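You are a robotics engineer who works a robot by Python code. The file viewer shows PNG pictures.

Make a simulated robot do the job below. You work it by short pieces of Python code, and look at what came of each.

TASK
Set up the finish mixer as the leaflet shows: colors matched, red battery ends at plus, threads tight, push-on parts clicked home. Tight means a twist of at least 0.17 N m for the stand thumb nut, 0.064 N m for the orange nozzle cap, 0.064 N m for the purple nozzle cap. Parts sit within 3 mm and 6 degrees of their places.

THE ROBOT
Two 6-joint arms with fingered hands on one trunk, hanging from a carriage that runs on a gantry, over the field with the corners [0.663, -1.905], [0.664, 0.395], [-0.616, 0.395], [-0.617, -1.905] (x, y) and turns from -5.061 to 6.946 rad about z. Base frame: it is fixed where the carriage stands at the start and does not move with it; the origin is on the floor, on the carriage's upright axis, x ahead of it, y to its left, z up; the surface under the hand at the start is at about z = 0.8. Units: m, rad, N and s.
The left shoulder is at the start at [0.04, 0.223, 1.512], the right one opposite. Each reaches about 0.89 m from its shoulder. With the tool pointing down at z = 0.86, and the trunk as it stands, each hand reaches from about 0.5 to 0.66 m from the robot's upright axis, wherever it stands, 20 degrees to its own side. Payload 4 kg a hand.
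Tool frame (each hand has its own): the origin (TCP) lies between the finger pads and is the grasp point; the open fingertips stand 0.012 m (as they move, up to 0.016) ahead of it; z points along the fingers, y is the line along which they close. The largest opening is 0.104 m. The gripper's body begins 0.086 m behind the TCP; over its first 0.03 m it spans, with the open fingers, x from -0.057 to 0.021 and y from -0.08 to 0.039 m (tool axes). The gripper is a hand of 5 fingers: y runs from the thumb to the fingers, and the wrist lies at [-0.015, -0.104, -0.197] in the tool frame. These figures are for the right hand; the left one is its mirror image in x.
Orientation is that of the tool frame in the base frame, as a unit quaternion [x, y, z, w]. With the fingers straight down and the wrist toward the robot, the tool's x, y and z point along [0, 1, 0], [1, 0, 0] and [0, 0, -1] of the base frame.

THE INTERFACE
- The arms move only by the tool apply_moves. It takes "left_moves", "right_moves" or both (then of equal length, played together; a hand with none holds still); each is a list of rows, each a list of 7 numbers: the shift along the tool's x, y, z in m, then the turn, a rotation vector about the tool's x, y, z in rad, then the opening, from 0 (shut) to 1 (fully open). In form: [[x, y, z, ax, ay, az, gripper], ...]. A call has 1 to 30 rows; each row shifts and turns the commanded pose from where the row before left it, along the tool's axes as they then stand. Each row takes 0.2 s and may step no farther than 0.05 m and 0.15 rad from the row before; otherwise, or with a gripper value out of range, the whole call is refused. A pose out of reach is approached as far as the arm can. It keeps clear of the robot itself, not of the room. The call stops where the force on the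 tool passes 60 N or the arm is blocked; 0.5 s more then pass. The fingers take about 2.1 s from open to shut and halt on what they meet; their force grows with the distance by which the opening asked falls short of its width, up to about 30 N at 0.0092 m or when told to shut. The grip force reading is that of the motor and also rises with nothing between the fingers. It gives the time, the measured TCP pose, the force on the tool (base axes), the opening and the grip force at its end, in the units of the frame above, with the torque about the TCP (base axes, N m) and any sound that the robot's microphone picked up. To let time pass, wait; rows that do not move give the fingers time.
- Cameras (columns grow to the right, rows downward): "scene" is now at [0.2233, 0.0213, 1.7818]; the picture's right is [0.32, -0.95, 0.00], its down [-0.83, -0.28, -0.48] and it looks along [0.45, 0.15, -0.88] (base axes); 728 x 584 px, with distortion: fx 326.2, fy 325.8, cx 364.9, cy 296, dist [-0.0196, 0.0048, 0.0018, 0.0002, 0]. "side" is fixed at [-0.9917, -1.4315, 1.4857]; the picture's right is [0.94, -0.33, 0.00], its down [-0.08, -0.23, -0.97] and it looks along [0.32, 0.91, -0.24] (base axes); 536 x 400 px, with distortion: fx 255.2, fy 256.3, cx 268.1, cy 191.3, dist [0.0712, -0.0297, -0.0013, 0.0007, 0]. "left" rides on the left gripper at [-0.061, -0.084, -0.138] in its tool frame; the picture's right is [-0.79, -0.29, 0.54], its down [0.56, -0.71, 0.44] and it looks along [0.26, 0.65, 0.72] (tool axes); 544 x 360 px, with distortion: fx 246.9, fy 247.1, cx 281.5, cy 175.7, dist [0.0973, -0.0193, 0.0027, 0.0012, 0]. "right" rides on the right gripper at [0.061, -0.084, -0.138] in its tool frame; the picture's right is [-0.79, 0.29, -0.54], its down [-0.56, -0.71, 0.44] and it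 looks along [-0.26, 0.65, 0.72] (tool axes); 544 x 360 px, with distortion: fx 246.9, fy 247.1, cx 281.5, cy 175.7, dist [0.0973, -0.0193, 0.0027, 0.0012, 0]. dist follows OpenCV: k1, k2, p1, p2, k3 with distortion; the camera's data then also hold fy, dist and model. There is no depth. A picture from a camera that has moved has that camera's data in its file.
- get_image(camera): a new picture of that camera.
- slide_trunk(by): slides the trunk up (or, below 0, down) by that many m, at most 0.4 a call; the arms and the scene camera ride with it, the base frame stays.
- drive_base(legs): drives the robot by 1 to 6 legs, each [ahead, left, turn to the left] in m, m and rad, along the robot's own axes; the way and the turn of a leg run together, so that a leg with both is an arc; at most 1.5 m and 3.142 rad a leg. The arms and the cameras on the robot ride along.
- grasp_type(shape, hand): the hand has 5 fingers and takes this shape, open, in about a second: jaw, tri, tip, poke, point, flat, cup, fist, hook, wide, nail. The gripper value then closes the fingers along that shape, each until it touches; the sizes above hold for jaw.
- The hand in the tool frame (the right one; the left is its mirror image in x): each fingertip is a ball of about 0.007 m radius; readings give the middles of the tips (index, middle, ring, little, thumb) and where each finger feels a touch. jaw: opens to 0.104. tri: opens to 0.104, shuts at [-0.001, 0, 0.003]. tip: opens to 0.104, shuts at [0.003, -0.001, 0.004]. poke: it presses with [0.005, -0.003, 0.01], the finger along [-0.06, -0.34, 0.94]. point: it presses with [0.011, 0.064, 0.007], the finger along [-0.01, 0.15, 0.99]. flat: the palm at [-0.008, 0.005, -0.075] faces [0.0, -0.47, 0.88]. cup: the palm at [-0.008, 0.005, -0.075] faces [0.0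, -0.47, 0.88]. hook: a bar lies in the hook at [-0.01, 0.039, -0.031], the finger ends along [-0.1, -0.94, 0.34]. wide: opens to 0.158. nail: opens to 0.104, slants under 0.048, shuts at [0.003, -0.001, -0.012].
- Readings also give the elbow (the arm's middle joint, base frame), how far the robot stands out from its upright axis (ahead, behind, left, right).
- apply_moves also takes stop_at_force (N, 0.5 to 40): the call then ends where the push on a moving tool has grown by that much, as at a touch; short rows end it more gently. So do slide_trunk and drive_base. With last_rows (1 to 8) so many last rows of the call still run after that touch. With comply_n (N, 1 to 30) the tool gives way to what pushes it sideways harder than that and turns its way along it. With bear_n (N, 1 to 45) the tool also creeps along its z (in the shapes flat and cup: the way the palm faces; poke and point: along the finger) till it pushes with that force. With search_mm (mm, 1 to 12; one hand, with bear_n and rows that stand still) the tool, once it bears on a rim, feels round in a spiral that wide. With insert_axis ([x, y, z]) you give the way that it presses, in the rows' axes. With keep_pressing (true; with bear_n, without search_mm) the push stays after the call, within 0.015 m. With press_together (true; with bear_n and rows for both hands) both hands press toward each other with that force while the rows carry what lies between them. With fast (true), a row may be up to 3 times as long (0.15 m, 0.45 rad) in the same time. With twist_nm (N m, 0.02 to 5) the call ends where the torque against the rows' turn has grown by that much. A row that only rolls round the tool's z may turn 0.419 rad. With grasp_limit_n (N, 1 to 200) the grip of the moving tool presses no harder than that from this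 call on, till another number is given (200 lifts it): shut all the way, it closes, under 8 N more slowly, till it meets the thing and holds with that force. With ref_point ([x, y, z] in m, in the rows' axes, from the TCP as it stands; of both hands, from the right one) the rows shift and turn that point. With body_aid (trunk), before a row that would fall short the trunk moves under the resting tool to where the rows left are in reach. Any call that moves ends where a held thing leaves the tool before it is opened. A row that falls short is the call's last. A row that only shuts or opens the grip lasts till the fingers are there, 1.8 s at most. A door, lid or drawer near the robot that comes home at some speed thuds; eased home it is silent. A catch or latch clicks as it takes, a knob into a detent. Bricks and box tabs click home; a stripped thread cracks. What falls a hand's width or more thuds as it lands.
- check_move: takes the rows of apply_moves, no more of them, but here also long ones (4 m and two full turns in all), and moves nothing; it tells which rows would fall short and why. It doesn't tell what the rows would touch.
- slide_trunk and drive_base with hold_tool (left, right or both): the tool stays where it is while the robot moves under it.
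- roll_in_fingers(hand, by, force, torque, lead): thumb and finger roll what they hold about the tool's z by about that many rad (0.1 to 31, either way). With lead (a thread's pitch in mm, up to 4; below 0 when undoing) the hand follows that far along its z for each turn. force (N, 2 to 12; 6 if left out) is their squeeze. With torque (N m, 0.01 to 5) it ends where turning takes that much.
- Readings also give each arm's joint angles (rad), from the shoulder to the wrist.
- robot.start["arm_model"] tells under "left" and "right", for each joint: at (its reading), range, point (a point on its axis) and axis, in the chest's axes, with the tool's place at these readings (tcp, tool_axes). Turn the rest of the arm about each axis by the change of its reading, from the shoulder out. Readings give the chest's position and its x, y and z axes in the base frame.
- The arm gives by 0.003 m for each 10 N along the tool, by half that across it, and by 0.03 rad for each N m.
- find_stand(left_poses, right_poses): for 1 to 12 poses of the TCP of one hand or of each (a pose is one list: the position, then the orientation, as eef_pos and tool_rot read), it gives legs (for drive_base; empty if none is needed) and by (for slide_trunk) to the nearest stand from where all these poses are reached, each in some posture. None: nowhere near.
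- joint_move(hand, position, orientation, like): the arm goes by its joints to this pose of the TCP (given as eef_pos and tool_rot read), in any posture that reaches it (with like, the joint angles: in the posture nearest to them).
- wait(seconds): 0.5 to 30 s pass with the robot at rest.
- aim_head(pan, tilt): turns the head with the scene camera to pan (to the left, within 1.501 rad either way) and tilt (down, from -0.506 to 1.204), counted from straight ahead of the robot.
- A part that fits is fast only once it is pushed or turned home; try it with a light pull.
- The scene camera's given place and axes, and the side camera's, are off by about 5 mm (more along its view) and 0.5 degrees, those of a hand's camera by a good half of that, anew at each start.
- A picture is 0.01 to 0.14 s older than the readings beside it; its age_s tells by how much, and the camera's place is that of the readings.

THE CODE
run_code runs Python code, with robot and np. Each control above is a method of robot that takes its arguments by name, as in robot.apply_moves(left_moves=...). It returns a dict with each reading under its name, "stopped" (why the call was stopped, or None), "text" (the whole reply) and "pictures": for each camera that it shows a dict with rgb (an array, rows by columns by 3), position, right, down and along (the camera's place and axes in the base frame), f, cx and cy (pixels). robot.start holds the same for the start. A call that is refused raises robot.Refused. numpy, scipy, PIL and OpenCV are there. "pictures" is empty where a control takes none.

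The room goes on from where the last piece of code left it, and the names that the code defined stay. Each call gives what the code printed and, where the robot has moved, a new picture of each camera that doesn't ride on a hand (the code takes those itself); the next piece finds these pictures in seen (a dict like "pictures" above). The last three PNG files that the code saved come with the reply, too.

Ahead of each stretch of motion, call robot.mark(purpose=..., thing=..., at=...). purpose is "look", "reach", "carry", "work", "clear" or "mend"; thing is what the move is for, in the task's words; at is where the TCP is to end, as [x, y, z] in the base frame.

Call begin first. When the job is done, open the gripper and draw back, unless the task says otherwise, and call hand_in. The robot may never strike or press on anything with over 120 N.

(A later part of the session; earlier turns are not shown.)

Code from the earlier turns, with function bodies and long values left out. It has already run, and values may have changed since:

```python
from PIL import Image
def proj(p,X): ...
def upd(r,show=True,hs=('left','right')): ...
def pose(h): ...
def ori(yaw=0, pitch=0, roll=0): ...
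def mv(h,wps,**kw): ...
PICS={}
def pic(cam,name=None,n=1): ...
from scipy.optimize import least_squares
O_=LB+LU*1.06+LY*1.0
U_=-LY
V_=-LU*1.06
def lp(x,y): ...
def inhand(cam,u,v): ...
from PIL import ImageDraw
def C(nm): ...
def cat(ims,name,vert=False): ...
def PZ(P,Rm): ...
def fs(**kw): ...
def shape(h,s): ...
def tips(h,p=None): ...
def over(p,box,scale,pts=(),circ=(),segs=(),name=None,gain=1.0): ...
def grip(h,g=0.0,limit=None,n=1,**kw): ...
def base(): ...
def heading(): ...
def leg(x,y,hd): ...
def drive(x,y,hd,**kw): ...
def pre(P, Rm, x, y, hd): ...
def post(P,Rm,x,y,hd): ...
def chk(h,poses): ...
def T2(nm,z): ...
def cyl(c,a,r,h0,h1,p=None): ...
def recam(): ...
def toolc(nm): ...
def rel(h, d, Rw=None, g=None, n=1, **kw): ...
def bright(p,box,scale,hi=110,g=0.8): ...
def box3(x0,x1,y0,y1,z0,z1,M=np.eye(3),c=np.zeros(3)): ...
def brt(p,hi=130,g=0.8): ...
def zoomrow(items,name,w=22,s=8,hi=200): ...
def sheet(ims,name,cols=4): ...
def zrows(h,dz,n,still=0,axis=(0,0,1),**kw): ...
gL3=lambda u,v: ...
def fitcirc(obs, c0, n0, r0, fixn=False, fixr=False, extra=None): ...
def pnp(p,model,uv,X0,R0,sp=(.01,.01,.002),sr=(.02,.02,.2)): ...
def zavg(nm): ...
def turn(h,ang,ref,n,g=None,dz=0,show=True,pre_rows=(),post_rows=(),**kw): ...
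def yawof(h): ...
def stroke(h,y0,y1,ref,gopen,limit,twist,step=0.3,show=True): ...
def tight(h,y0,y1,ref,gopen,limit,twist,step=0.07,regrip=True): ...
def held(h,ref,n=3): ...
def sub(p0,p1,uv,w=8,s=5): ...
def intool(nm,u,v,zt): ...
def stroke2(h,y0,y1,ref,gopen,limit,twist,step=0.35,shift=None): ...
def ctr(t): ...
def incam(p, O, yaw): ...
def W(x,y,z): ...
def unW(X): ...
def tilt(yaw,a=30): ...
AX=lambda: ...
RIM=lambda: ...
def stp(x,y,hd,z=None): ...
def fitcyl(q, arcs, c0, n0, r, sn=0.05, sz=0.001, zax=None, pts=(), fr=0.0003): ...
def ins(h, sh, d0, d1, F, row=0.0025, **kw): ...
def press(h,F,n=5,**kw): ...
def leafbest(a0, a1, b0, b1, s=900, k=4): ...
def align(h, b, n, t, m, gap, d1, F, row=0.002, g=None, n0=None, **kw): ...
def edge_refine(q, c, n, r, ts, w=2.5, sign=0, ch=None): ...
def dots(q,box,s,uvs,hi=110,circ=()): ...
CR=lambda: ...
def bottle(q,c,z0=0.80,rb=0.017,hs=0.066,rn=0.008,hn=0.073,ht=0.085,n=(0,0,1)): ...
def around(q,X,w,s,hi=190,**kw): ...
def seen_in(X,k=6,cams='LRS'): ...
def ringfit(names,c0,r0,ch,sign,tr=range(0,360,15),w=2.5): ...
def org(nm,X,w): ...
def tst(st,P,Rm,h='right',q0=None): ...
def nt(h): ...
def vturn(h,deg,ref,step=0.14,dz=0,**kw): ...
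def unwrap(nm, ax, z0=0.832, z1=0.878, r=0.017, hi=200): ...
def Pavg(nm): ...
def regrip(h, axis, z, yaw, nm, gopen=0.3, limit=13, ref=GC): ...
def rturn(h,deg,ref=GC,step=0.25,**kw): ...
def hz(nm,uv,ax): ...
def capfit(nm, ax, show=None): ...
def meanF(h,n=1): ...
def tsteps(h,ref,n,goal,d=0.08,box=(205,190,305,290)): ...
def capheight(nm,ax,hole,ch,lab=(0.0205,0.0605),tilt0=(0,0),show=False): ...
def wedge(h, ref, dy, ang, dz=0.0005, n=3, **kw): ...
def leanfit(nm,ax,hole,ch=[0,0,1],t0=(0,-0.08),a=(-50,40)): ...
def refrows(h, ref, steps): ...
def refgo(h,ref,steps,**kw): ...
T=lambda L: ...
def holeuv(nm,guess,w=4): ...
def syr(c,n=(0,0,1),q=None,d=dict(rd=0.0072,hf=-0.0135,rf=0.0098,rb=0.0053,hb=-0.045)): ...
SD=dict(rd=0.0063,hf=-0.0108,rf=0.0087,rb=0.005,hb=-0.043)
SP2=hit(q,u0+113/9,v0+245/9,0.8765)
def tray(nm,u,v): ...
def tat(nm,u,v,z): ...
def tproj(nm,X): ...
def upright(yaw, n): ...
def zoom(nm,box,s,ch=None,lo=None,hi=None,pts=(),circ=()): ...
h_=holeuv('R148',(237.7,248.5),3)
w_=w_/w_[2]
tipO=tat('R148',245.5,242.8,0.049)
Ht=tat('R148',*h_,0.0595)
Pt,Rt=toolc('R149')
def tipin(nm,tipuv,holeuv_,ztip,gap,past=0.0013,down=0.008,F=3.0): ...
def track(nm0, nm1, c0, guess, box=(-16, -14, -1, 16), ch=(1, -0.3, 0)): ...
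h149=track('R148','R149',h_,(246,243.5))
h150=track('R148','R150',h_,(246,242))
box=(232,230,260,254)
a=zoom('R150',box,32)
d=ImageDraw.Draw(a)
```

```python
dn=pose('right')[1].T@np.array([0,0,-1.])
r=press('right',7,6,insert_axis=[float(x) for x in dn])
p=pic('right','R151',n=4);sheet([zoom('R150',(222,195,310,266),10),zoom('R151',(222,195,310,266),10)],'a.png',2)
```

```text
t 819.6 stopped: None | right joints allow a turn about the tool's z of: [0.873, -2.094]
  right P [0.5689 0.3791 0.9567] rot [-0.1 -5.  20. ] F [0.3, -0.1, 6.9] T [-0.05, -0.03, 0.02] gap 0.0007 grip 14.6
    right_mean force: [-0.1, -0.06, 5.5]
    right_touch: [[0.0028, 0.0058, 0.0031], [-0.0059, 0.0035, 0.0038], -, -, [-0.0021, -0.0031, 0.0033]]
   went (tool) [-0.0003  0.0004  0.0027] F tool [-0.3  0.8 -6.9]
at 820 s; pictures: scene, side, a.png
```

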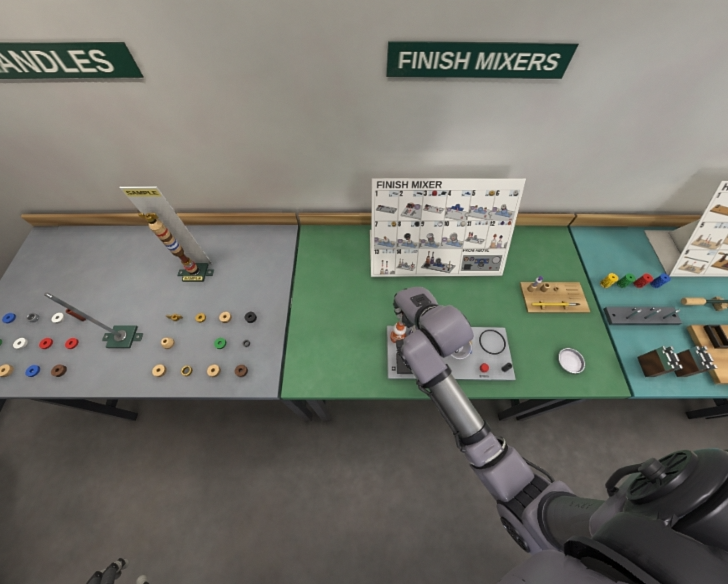

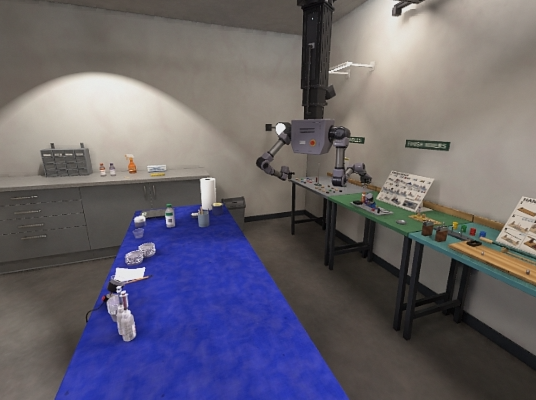

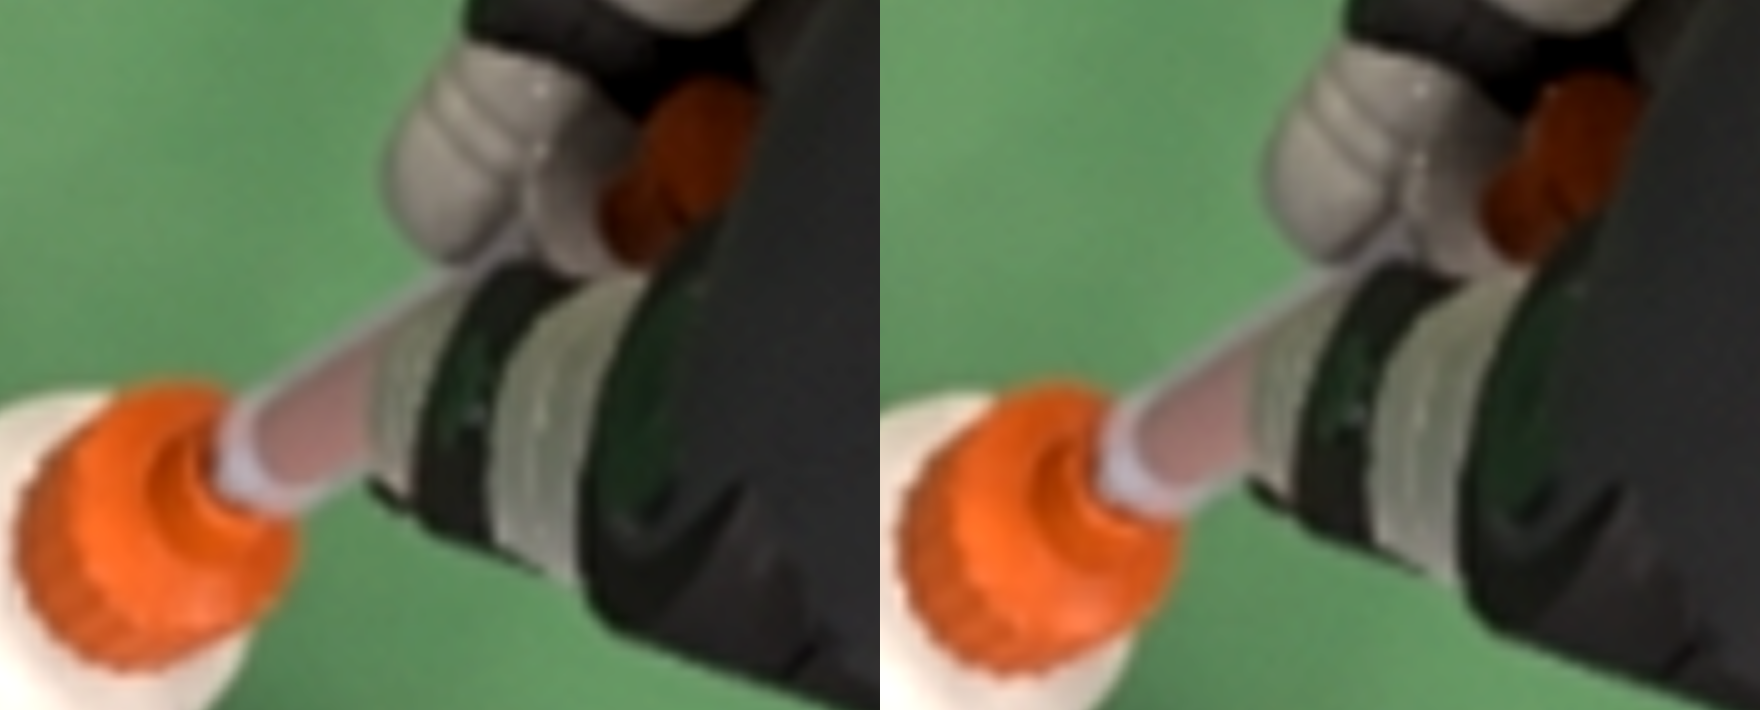

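```python
h151=track('R148','R151',h_,(245.6,242.6))
c=tat('R151',*h151,0.049)-tat('R151',245.0,243.5,0.049);print(c)
robot.mark(purpose='mend',thing='orange syringe',at=[0.5697,0.3792,0.953])
up=-dn*0.0055
r=upd(robot.apply_moves(right_moves=[[*map(float,up*0.7),0,0,0,0],[*map(float,up*0.3+c),0,0,0,0]]),hs=('right',))
p=pic('right','R152',n=8);h152=track('R148','R152',h_,(244.5,244));print(Pavg('R151'),Pavg('R152'))
box=(232,230,260,254);a=zoom('R152',box,32);d=ImageDraw.Draw(a)
for (u,v),c_ in(((245.0,243.5),'cyan'),(h152,'yellow')):
    u,v=(u-box[0])*32,(v-box[1])*32;d.ellipse([u-4,v-4,u+4,v+4],fill=c_)
sheet([zoom('R151',box,32),a],'a.png',2)
```

```text
R151 hole at [245.94 243.07] scale 1.016 rms 4.4
[-0.0006  0.0007  0.    ]
t 820.4 stopped: None | right joints allow a turn about the tool's z of: [0.873, -2.094]
  right P [0.569  0.3786 0.9582] rot [ 0.1 -4.8 20.1] F [-0.7, 0.2, 0.7] T [0.02, 0.03, 0.0] gap 0.0006 grip 14.4
    right_touch: [[0.0026, 0.0062, 0.0027], [-0.0055, 0.0024, 0.0042], -, -, [-0.0008, -0.0031, 0.0034]]
R152 hole at [244.76 243.12] scale 0.990 rms 4.6
[0.5688 0.3791 0.958 ] [0.5683 0.3787 0.9597]
at 820 s; pictures: scene, side, a.png
```

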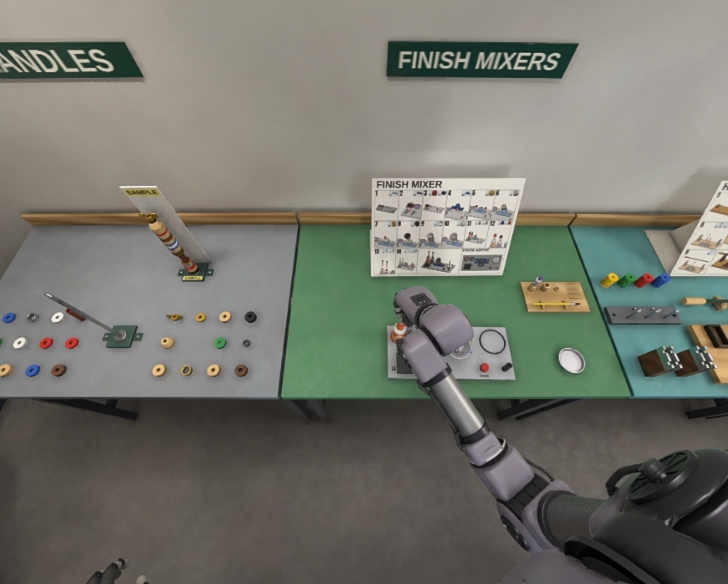

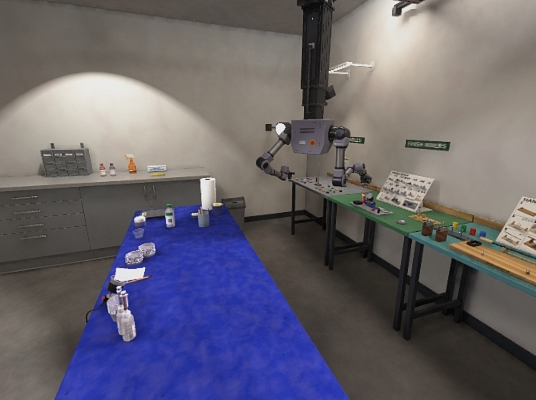

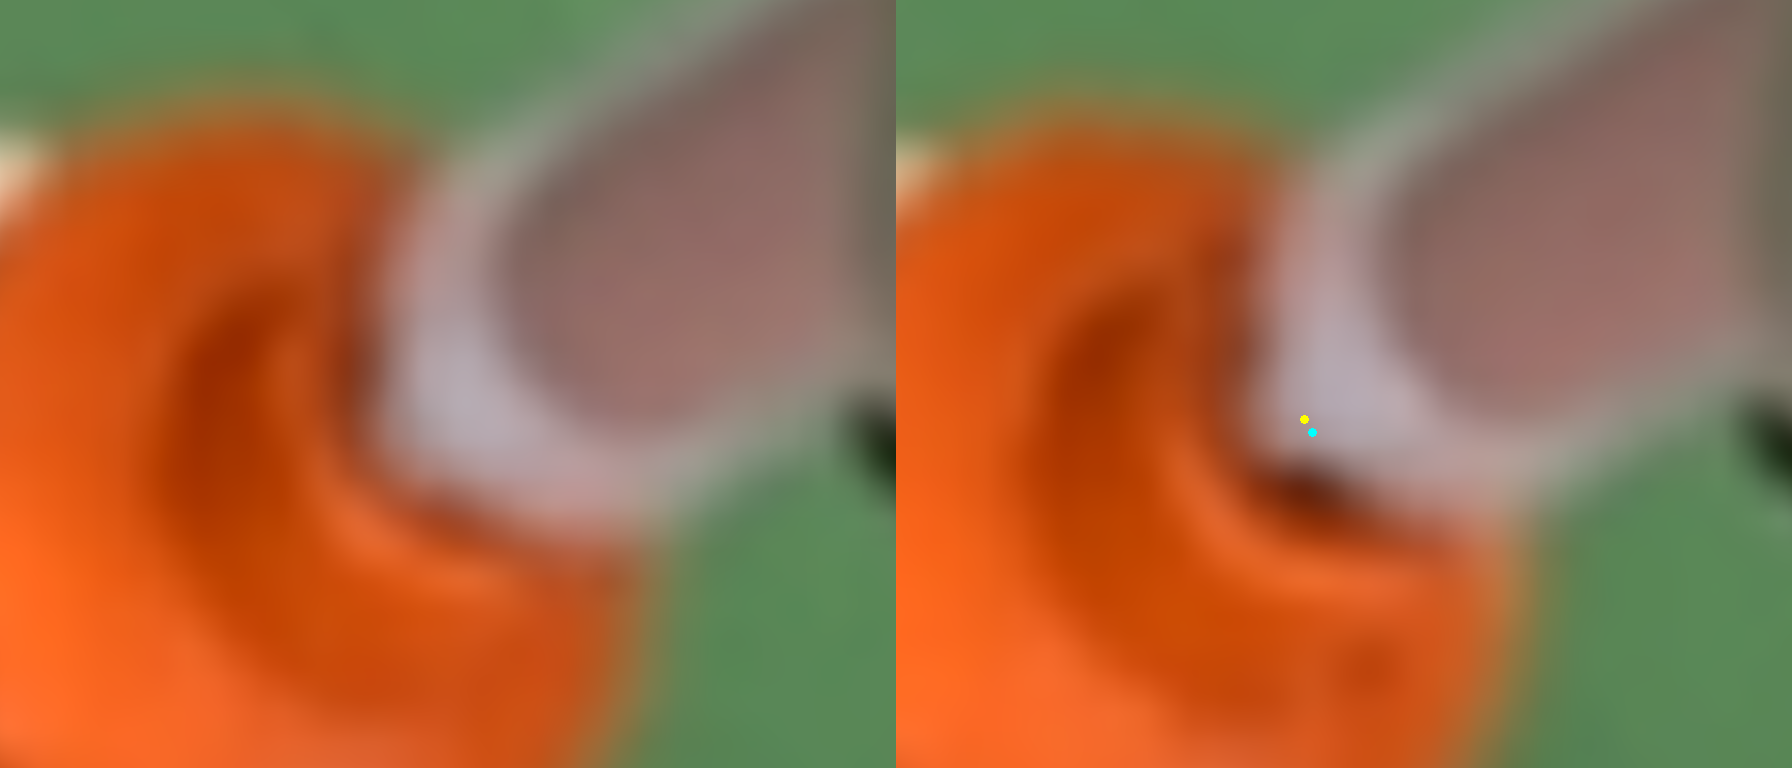

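```python
ims=[zoom('R111',(15,0,95,80),11),zoom('R118',(0,0,544,360),2)]
sheet(ims,'a.png',2)
print([k for k in PICS if k.startswith('R') and k[1:].isdigit() and int(k[1:])>97 and -70<np.degrees(np.arctan2(PICS[k]['tool'][1][1,1],PICS[k]['tool'][1][0,1]))<-25])
```

```text
(X, k=6, cams='LRS')
['R99', 'R101', 'R102', 'R110', 'R111', 'R116', 'R117', 'R122', 'R123', 'R124', 'R125', 'R126', 'R127', 'R142']
at 820 s; pictures: a.png
```

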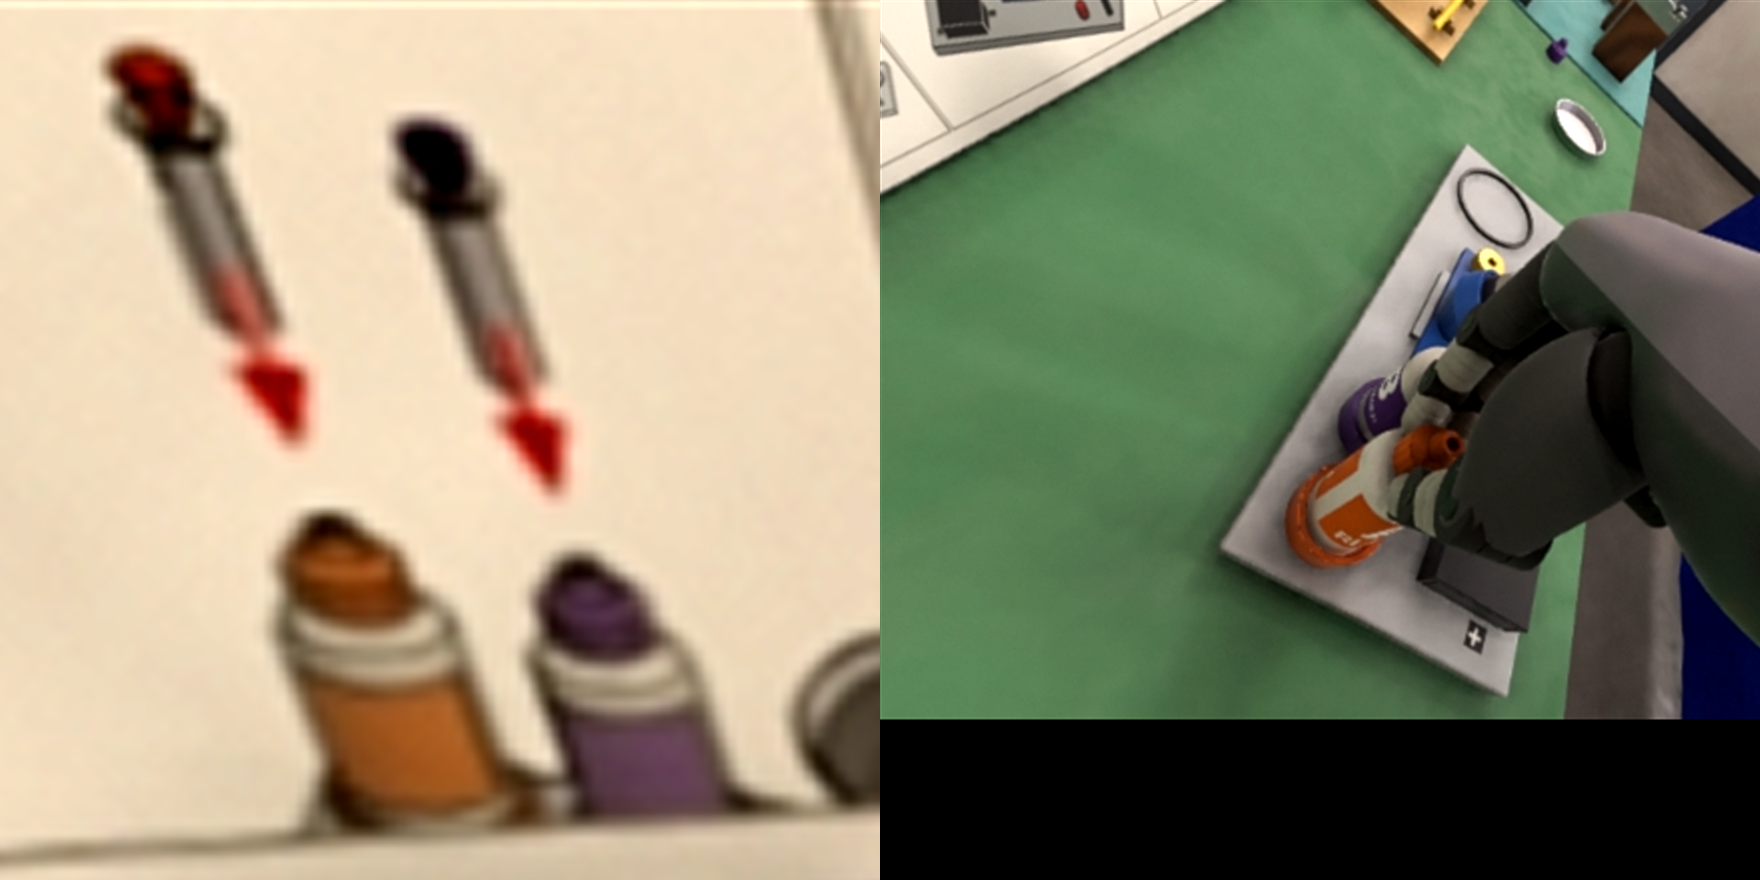

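```python
print(O_,U_,V_)
a=leafbest(0.33,0.66,0.0,0.3,s=600,k=3);b=leafbest(0.33,0.66,0.7,1.0,s=600,k=3)
sheet(a+b,'a.png',3)
```

```text
[0.9605 0.463  1.0735] [-0.   -0.43 -0.  ] [-0.1685 -0.     -0.2735]
[(3487, 'S9'), (3486, 'S10'), (3328, 'R66')]
[(3928, 'S8'), (2873, 'S17'), (2873, 'S21')]
at 820 s; pictures: none, as the robot has not moved
```

```python
X=O_+U_*0.42+V_*0.80
res=[]
for k in PICS:
    if k[0]!='R': continue
    q=C(k);d=X-q['position'];z=d@q['along']
    if z>0.05 and z/np.linalg.norm(d)>0.6:
        u,v=proj(q,X)
        if 25<u<520 and 25<v<335 and not inhand('right',u,v): res.append((round(float(np.linalg.norm(d)),3),k,int(u),int(v)))
res.sort();print(res[:8])
ims=[zoom(k,(max(u-35,0),max(v-35,0),max(u-35,0)+70,max(v-35,0)+70),8) for d,k,u,v in res[:6]]
sheet(ims,'b.png',3)
```

```text
[(0.369, 'R37', 324, 39), (0.375, 'R99', 187, 31), (0.379, 'R141', 339, 86), (0.381, 'R36', 307, 56), (0.382, 'R124', 242, 37), (0.383, 'R140', 336, 89), (0.39, 'R122', 286, 57), (0.39, 'R123', 285, 57)]
at 820 s; pictures: b.png
```

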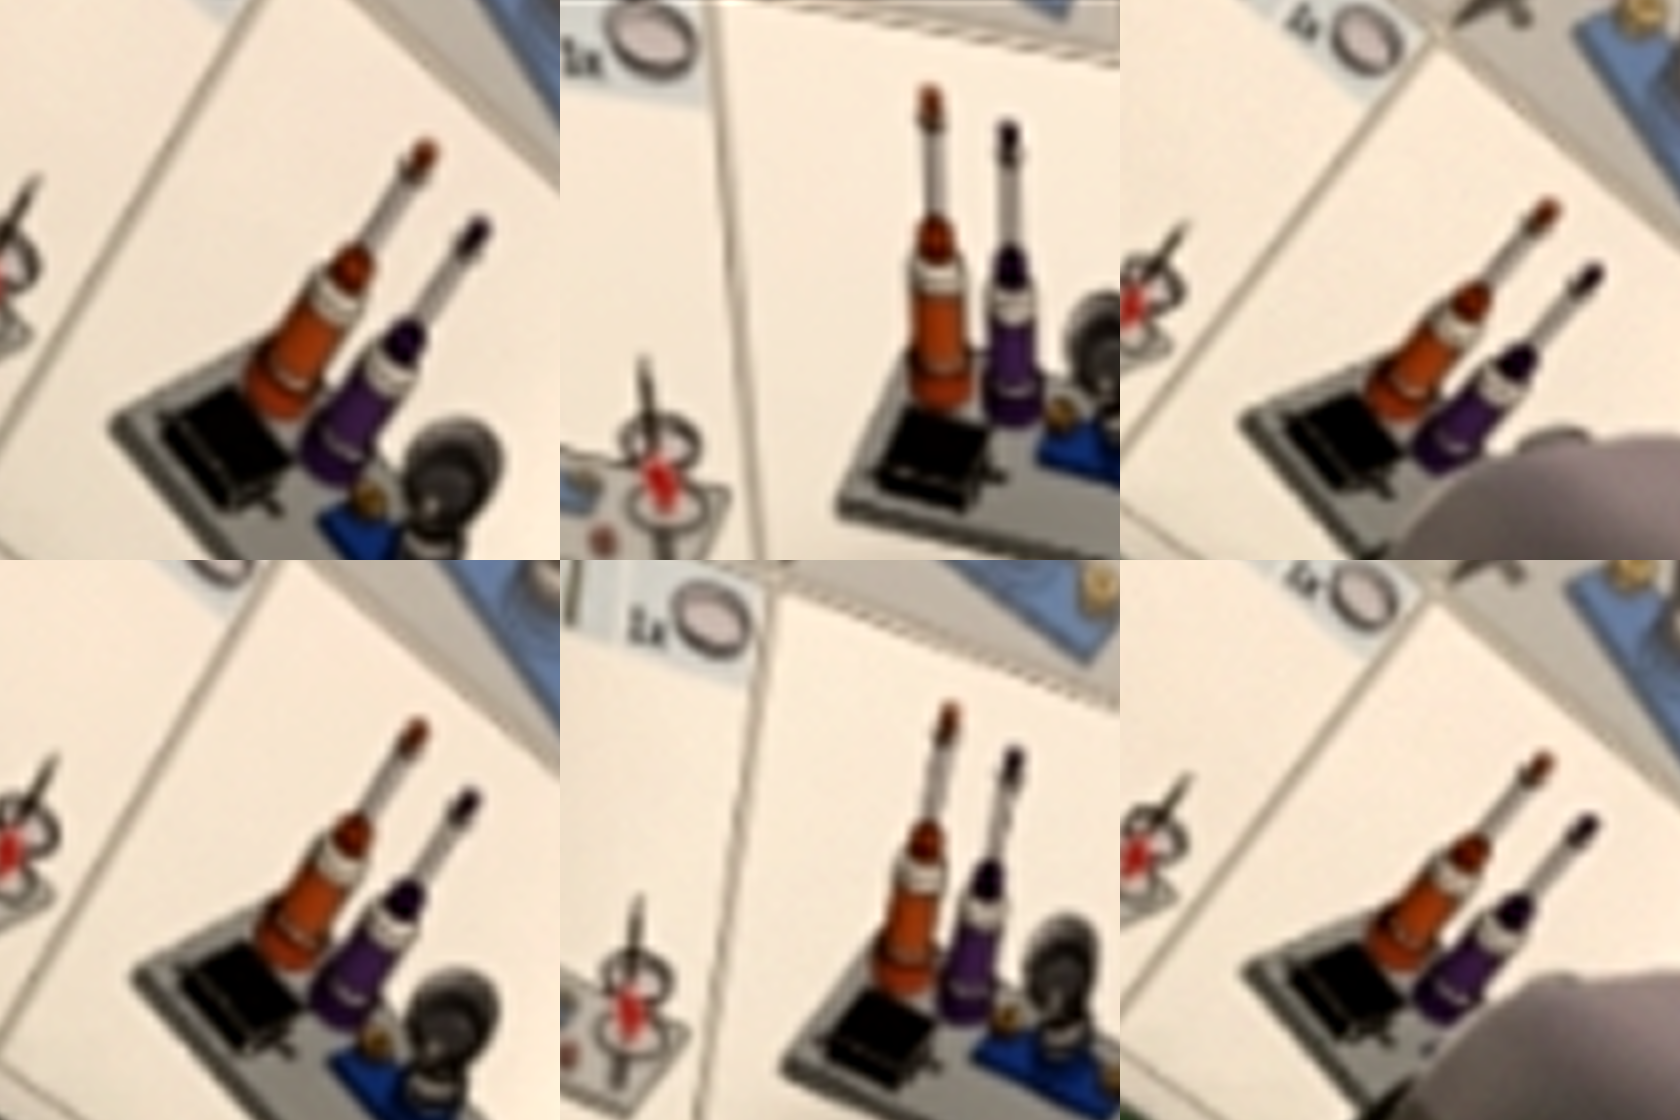

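```python
from scipy.ndimage import map_coordinates
def axisview(nm,c=(247,241.9),ang=-35,s=40,L=(-8,12),Wd=9,mark=()):
    a=np.radians(ang);e=np.array([np.cos(a),np.sin(a)]);f=np.array([-e[1],e[0]])
    tt,ss=np.meshgrid(np.arange(L[0],L[1],1/s),np.arange(-Wd,Wd,1/s));U=c[0]+tt*e[0]+ss*f[0];V=c[1]+tt*e[1]+ss*f[1]
    im=np.stack([map_coordinates(PICS[nm]['rgb'][...,i].astype(float),[V,U],order=3) for i in range(3)],2)
    im=np.clip(im/np.percentile(im,99.8)*255,0,255).astype(np.uint8);im=Image.fromarray(im);d=ImageDraw.Draw(im)
    d.line([(0,Wd*s),(im.size[0],Wd*s)],fill=(0,255,255))
    for t in range(L[0],L[1]): d.line([((t-L[0])*s,Wd*s-4),((t-L[0])*s,Wd*s+4)],fill=(0,255,255))
    for m in mark:
        x,y=((np.array(m)-c)@e-L[0])*s,((np.array(m)-c)@f+Wd)*s;d.ellipse([x-2.45*s,y-2.9*s,x+2.45*s,y+2.9*s],outline=(255,255,0));d.ellipse([x-3,y-3,x+3,y+3],fill=(255,255,0))
    d.text((4,4),nm,fill=(255,255,255));return im
sheet([axisview('R147',s=28),axisview('R148',s=28),axisview('R149',s=28,mark=[h149]),axisview('R150',s=28,mark=[h150]),axisview('R151',s=28,mark=[h151]),axisview('R152',s=28,mark=[h152])],'a.png',3)
```

```text
at 820 s; pictures: a.png
```

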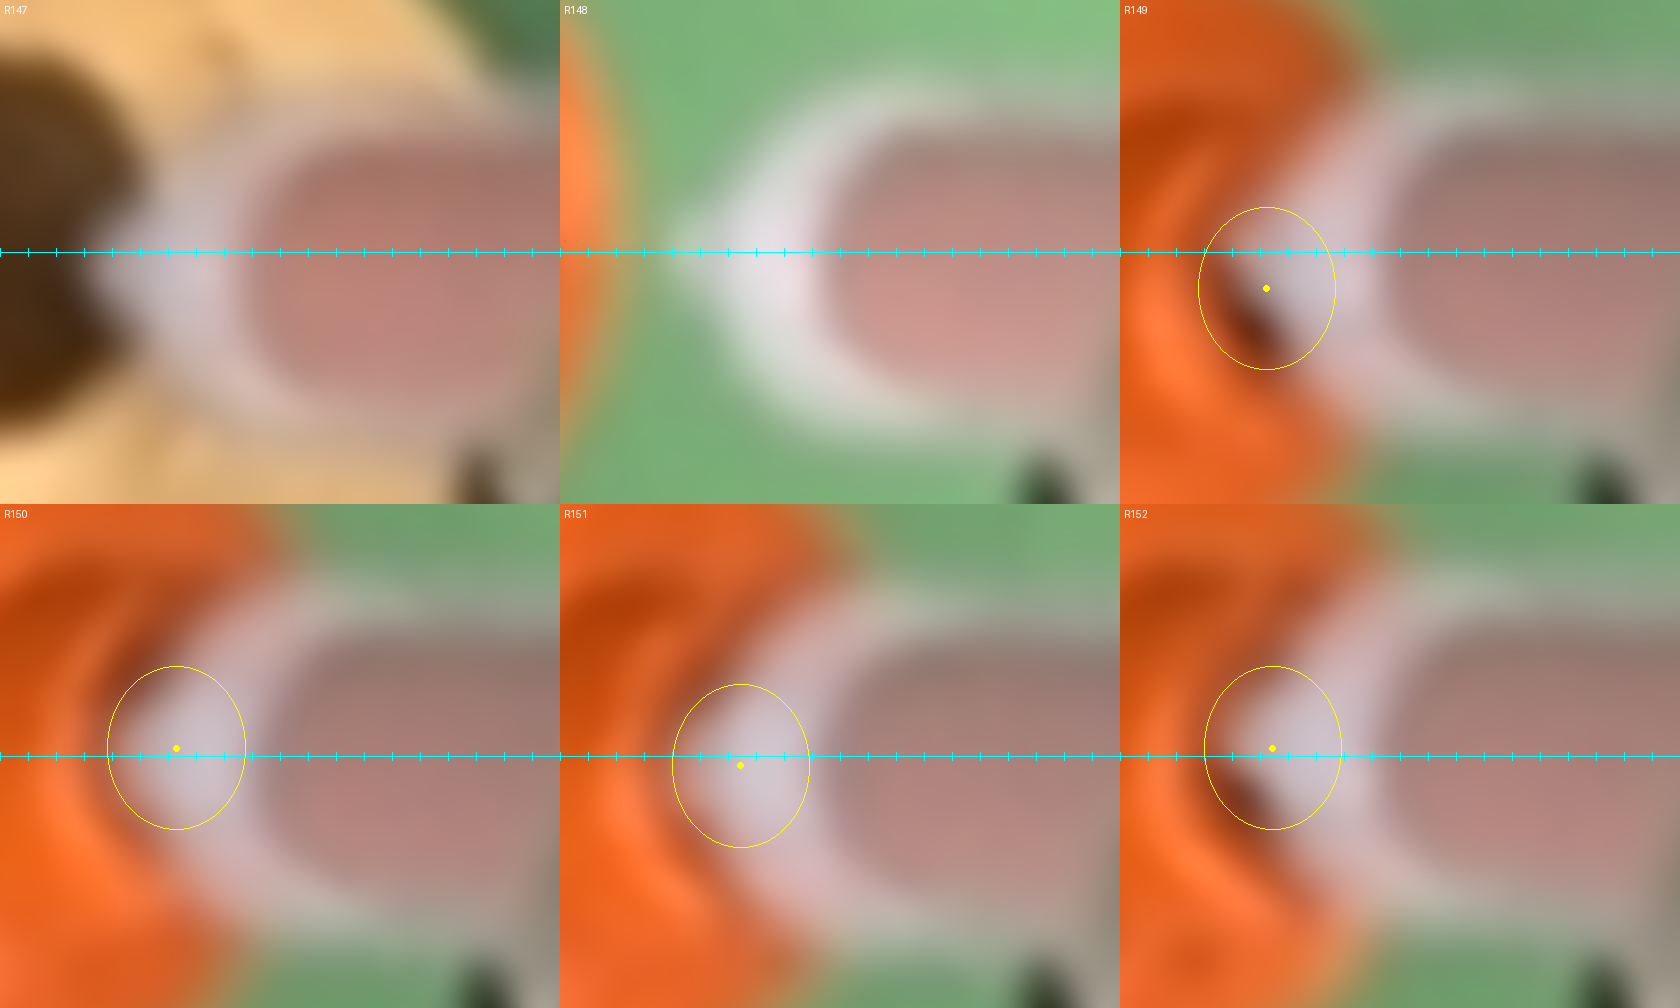

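```python
c=tat('R152',*h152,0.049)-tat('R152',*(h152+1.1*np.array([-0.82,0.57])),0.049);print(c)
P0=pose('right')[0]
rows=[[*map(float,c),0,0,0,0]]+[[*map(float,dn*0.002),0,0,0,0]]*5
r=upd(robot.apply_moves(right_moves=rows,stop_at_force=3.0),hs=('right',));print('sank',P0[2]-pose('right')[0][2])
p=pic('right','R153',n=8);h153=track('R148','R153',h_,(245,243));print(Pavg('R153'))
sheet([axisview('R152',s=28,mark=[h152]),axisview('R153',s=28,mark=[h153]),zoom('R153',(222,195,310,266),7)],'a.png',3)
```

```text
[-0.0005  0.0009  0.    ]
t 822.5 stopped: stopped in row 6 (right hand): the force on the tool changed by as much as was asked; the commanded pose now lies on the row's line, as far along as the tool got | right joints allow a turn about the tool's z of: [1.92, -2.094] | heard: snap | stopped in row 6 (right hand): the force on the tool changed by as much as was asked; the commanded pose now lies on the row's line, as far along as the tool got
  right P [0.5695 0.3778 0.9509] rot [ 0.1 -4.8 20.1] F [0.1, -0.6, 0.4] T [0.01, -0.01, 0.01] gap 0.0007 grip 14.4
    right_touch: [[0.0033, 0.0056, 0.0023], [-0.0054, 0.0033, 0.0049], -, -, [-0.0007, -0.0028, 0.0033]]
sank 0.007300000000000084
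R153 hole at [247.56 241.14] scale 1.013 rms 5.1
[0.5693 0.3785 0.9516]
at 822 s; pictures: scene, side, a.png
```

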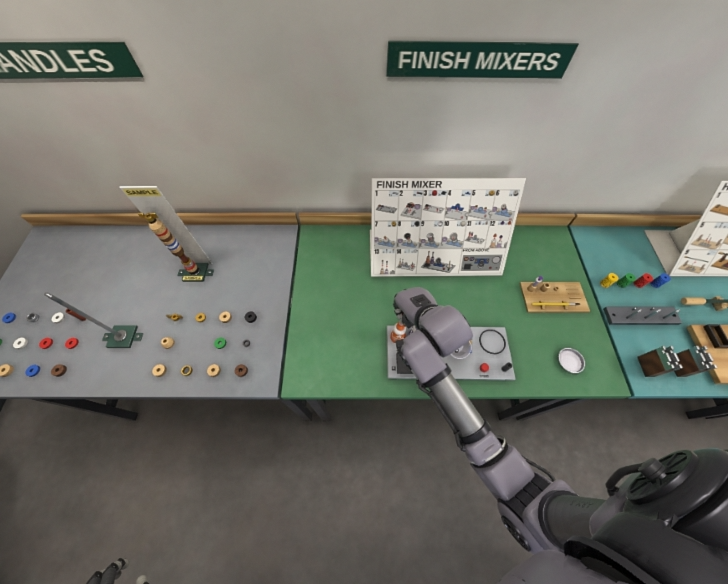

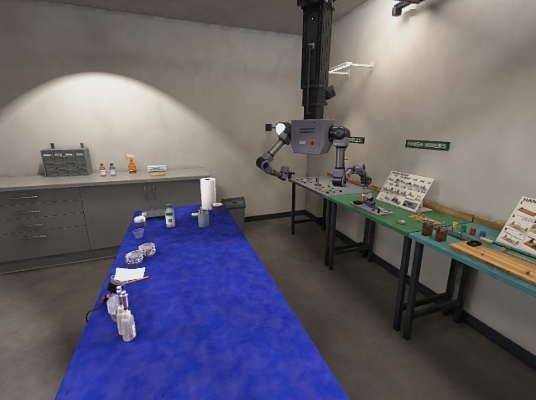

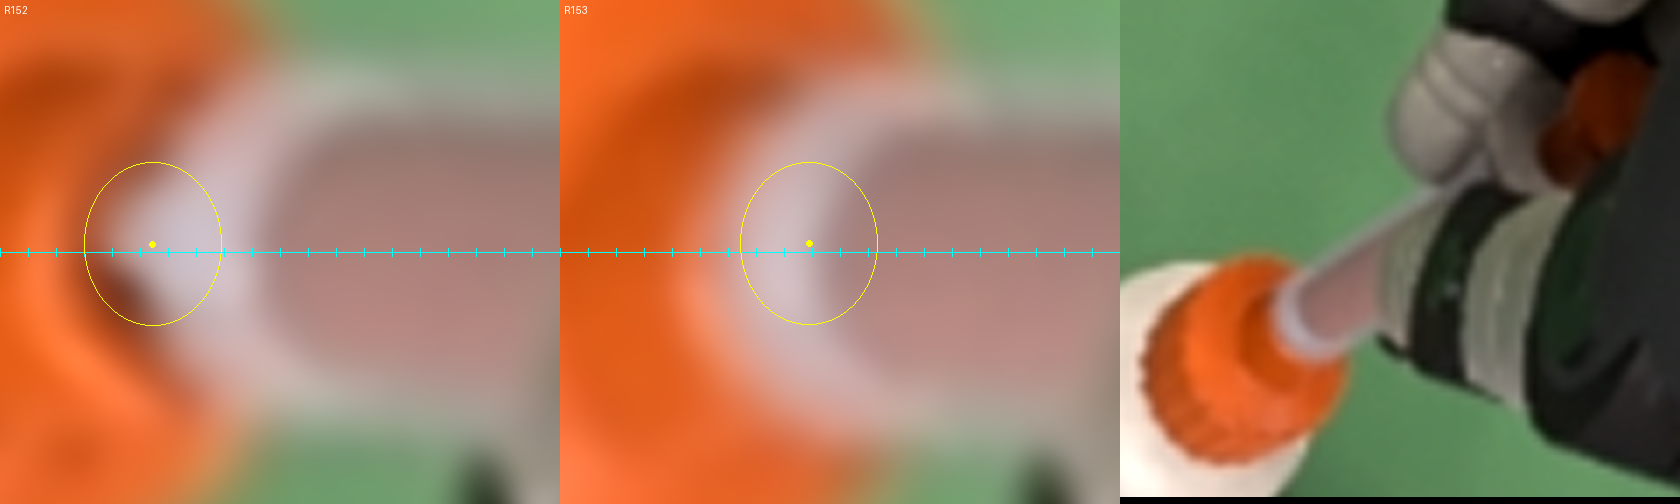

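```python
r=press('right',6,3,insert_axis=[float(x) for x in dn])
p=pic('right','R154',n=4);h154=track('R148','R154',h_,(247.6,241.1))
r=upd(robot.apply_moves(right_moves=[[*map(float,-dn*0.004),0,0,0,0]]*2),hs=('right',))
p=pic('right','R155',n=4);h155=track('R148','R155',h_,(247.6,241.1));print(Pavg('R154'),Pavg('R155'))
sheet([zoom('R154',(165,195,310,305),6),zoom('R155',(165,195,310,305),6)],'a.png',2)
```

```text
t 823.3 stopped: None | right joints allow a turn about the tool's z of: [1.92, -2.094]
  right P [0.5704 0.379  0.951 ] rot [ 0.1 -5.1 20. ] F [-0.3, 0.8, 5.9] T [0.03, -0.01, 0.02] gap 0.0011 grip 13.3
    right_mean force: [-0.03, 0.55, 4.42]
    right_touch: [[0.0031, 0.0064, 0.0029], [-0.0061, 0.0031, 0.0038], -, -, [-0.0017, -0.0035, 0.0029]]
   went (tool) [ 0.0008  0.0013 -0.    ] F tool [ 0.8  0.5 -5.9]
R154 hole at [247.66 241.72] scale 1.028 rms 5.4
t 824.0 stopped: None | right joints allow a turn about the tool's z of: [1.047, -2.094]
  right P [0.5691 0.3782 0.9542] rot [ 0.1 -4.8 20. ] F [0.8, 0.3, -0.6] T [0.01, -0.01, -0.01] gap 0.0012 grip 14.6
    right_touch: [[0.0027, 0.0059, 0.0035], [-0.0065, 0.0032, 0.005], -, -, [-0.0019, -0.0041, 0.0025]]
R155 hole at [247.76 241.06] scale 1.019 rms 5.4
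[0.5705 0.3788 0.9518] [0.5693 0.378  0.9549]
at 824 s; pictures: scene, side, a.png
```

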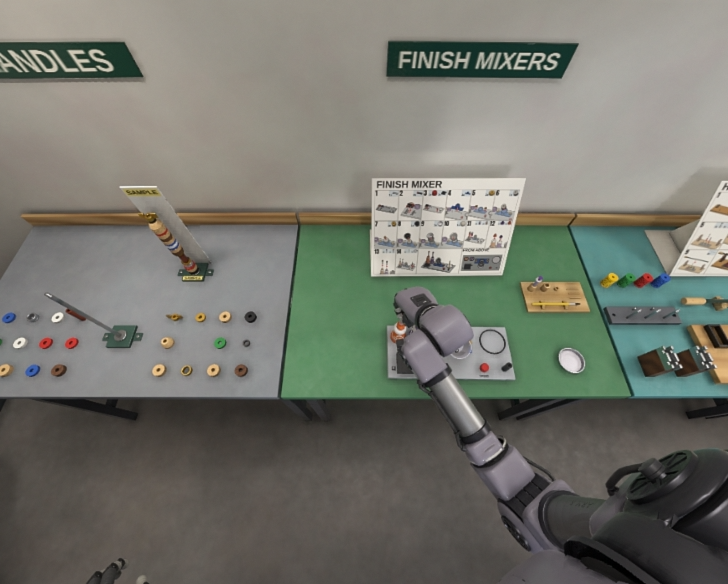

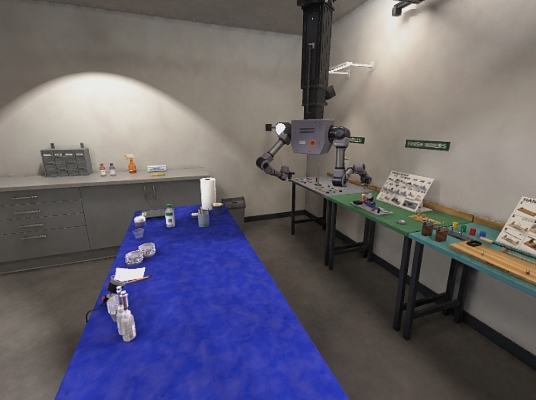

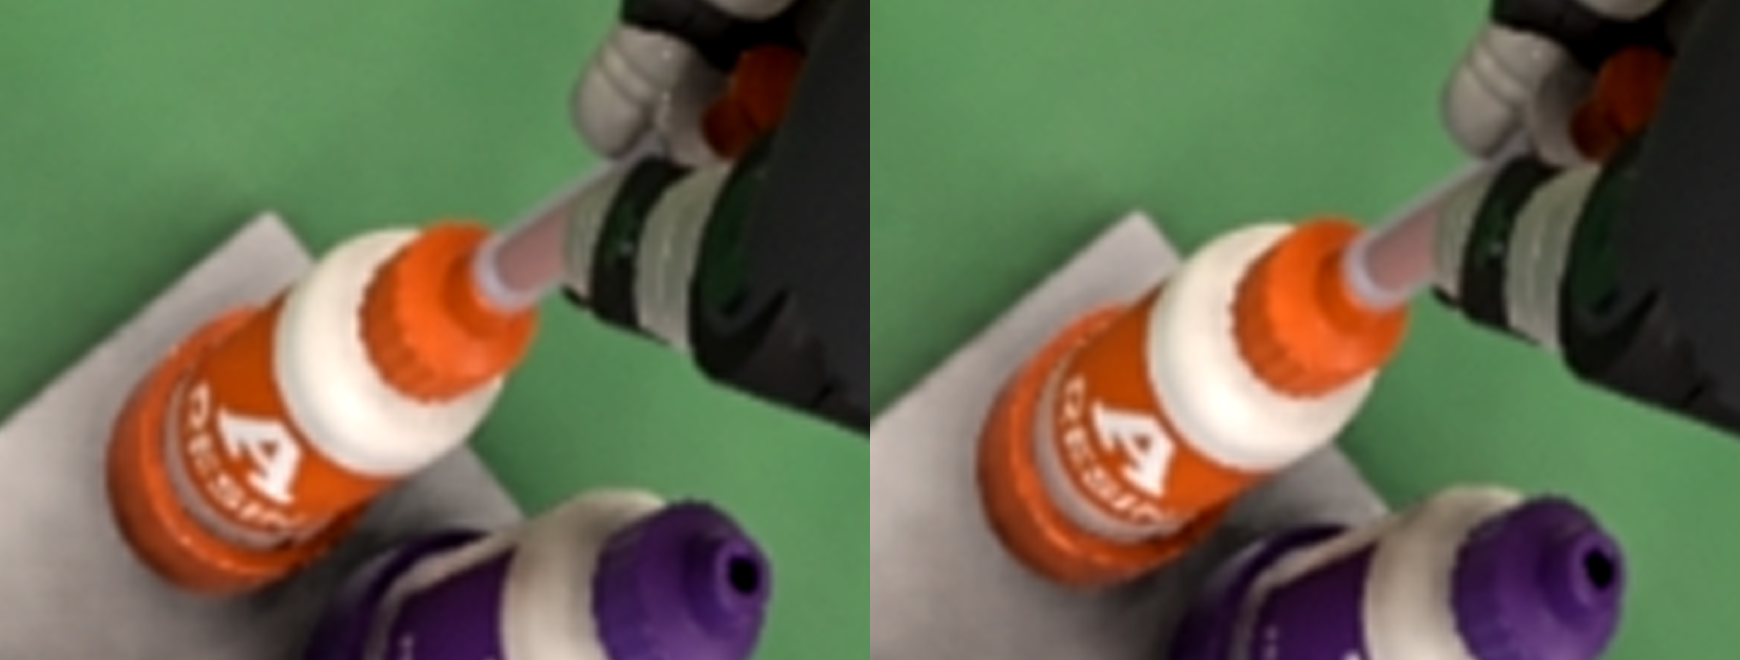

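```python
robot.mark(purpose='clear',thing='orange syringe',at=[0.5695,0.378,1.0])
r=upd(robot.apply_moves(right_moves=[[*map(float,dn*0.0025),0,0,0,0]]*2,stop_at_force=1.8),hs=('right',))
r=grip('right',0.30)
p=pic('right','R156',n=2)
P,Rm=pose('right');Rs=ori(-15);Ps=np.array([SP2[0]-0.0005,SP2[1]-0.0005,0])-Rs@np.array([-0.0015,0.001,0])
route=[(P+[0,0,0.052],Rm,0.30),([0.65,0.31,0.998],ori(5),0.30),([0.705,0.10,0.94],ori(-10),0.30),(Ps+[0,0.005,0.912],Rs,0.30),(Ps+[0,0,0.896],Rs,0.30)]
ok=mv('right',route,dry=True,blend=0.018);print(ok)
zoom('R156',(165,175,330,305),6).save('a.png')
```

```text
t 824.8 stopped: None | right joints allow a turn about the tool's z of: [1.92, -2.094]
  right P [0.5705 0.3778 0.9501] rot [ 0.2 -4.9 20. ] F [-0.3, -0.1, 0.7] T [-0.02, -0.03, 0.03] gap 0.0012 grip 14.1
    right_touch: [[0.0033, 0.007, 0.0032], [-0.0062, 0.0027, 0.0058], -, -, [-0.0012, -0.0028, 0.0034]]
t 826.5 stopped: None | right joints allow a turn about the tool's z of: [1.92, -2.094]
  right P [0.5702 0.3776 0.9496] rot [ 0.2 -4.7 20. ] F [-0.1, -0.1, -0.3] T [0.06, -0.02, 0.03] gap 0.0331 grip 0.1
    right_mean force: [0.14, 0.04, 0.53]
   tips [[0.0072, 0.0233, 0.0046], [-0.0097, 0.0221, 0.0042]] [0.0006, -0.023, 0.003]
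right 15 rows {'err': 0.0001, 'marg': 0.42, 'sing': np.float64(0.59), 'dq': np.float64(0.14), 'q': array([-0.19,  0.92,  0.  ,  1.11,  0.56, -0.59,  0.79])}
True
at 827 s; pictures: scene, side, a.png
```

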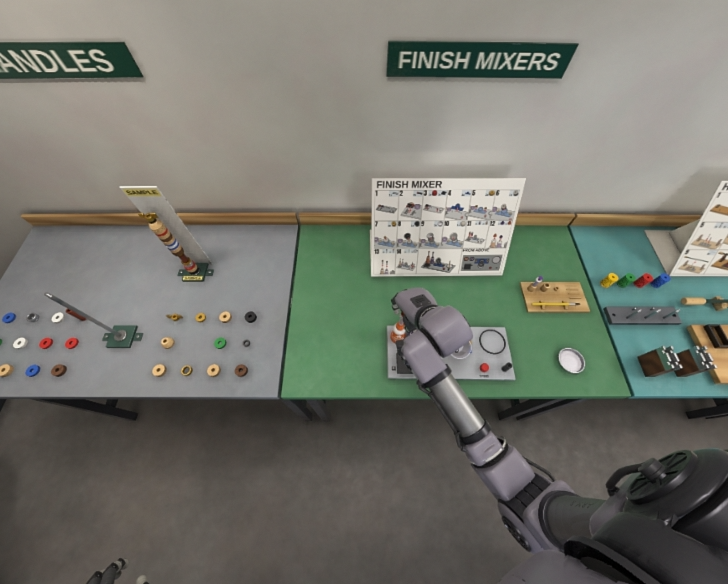

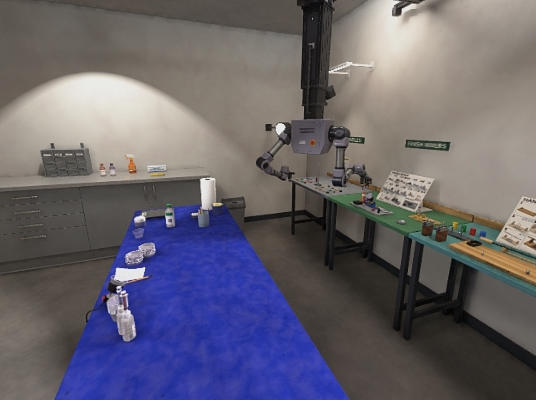

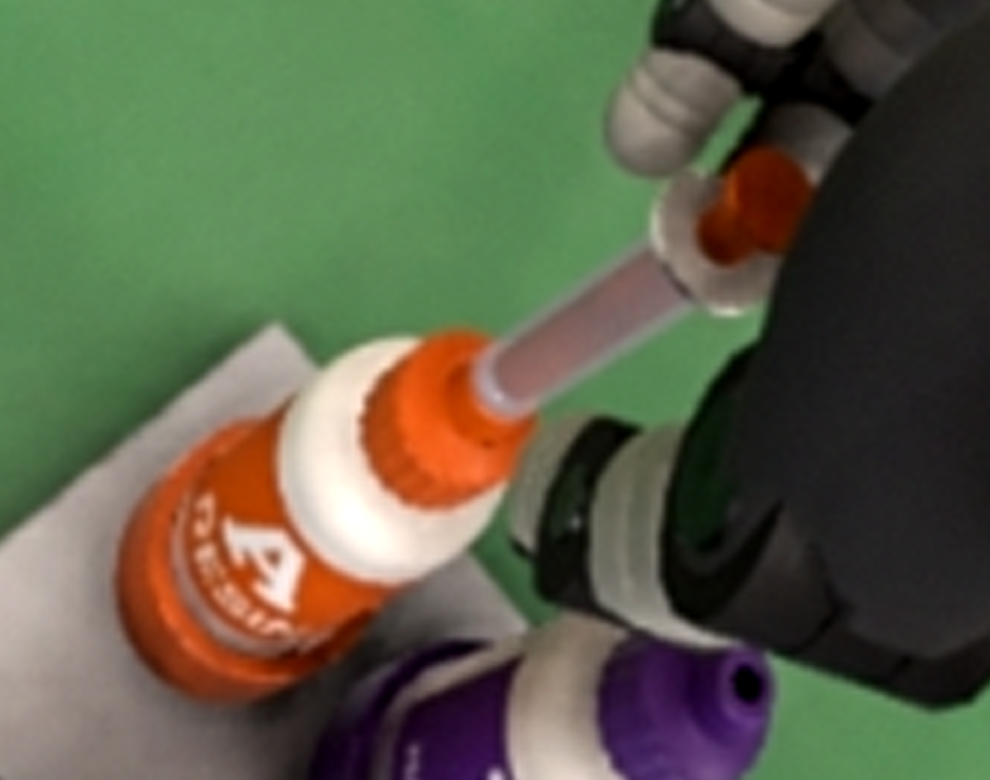

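```python
robot.mark(purpose='reach',thing='purple syringe',at=[0.735,-0.046,0.857])
r=mv('right',route,blend=0.018)
p=pic('right','R157',n=3);q=C('R157')
o=syr(SP2,q=q,d=SD);o['circ']+=[([SP2[0],SP2[1],0.8335],0.010,[0,0,1])]
around(q,SP2-[0,0,0.02],50,9,hi=200,**o).save('a.png');bright(p,(0,0,544,360),2,220).save('b.png')
s=pic('scene','S34',n=3);zoom('S34',(370,290,530,390),8).save('c.png')
```

```text
t 830.0 stopped: None | right joints allow a turn about the tool's z of: [1.396, -0.175]
  right P [ 0.732  -0.0442  0.8988] rot [  0.1  -0.4 -15. ] F [-0.1, -0.7, -0.3] T [-0.02, 0.01, 0.0] gap 0.0331 grip 0.1
at 830 s; pictures: scene, side, a.png, b.png, c.png
```

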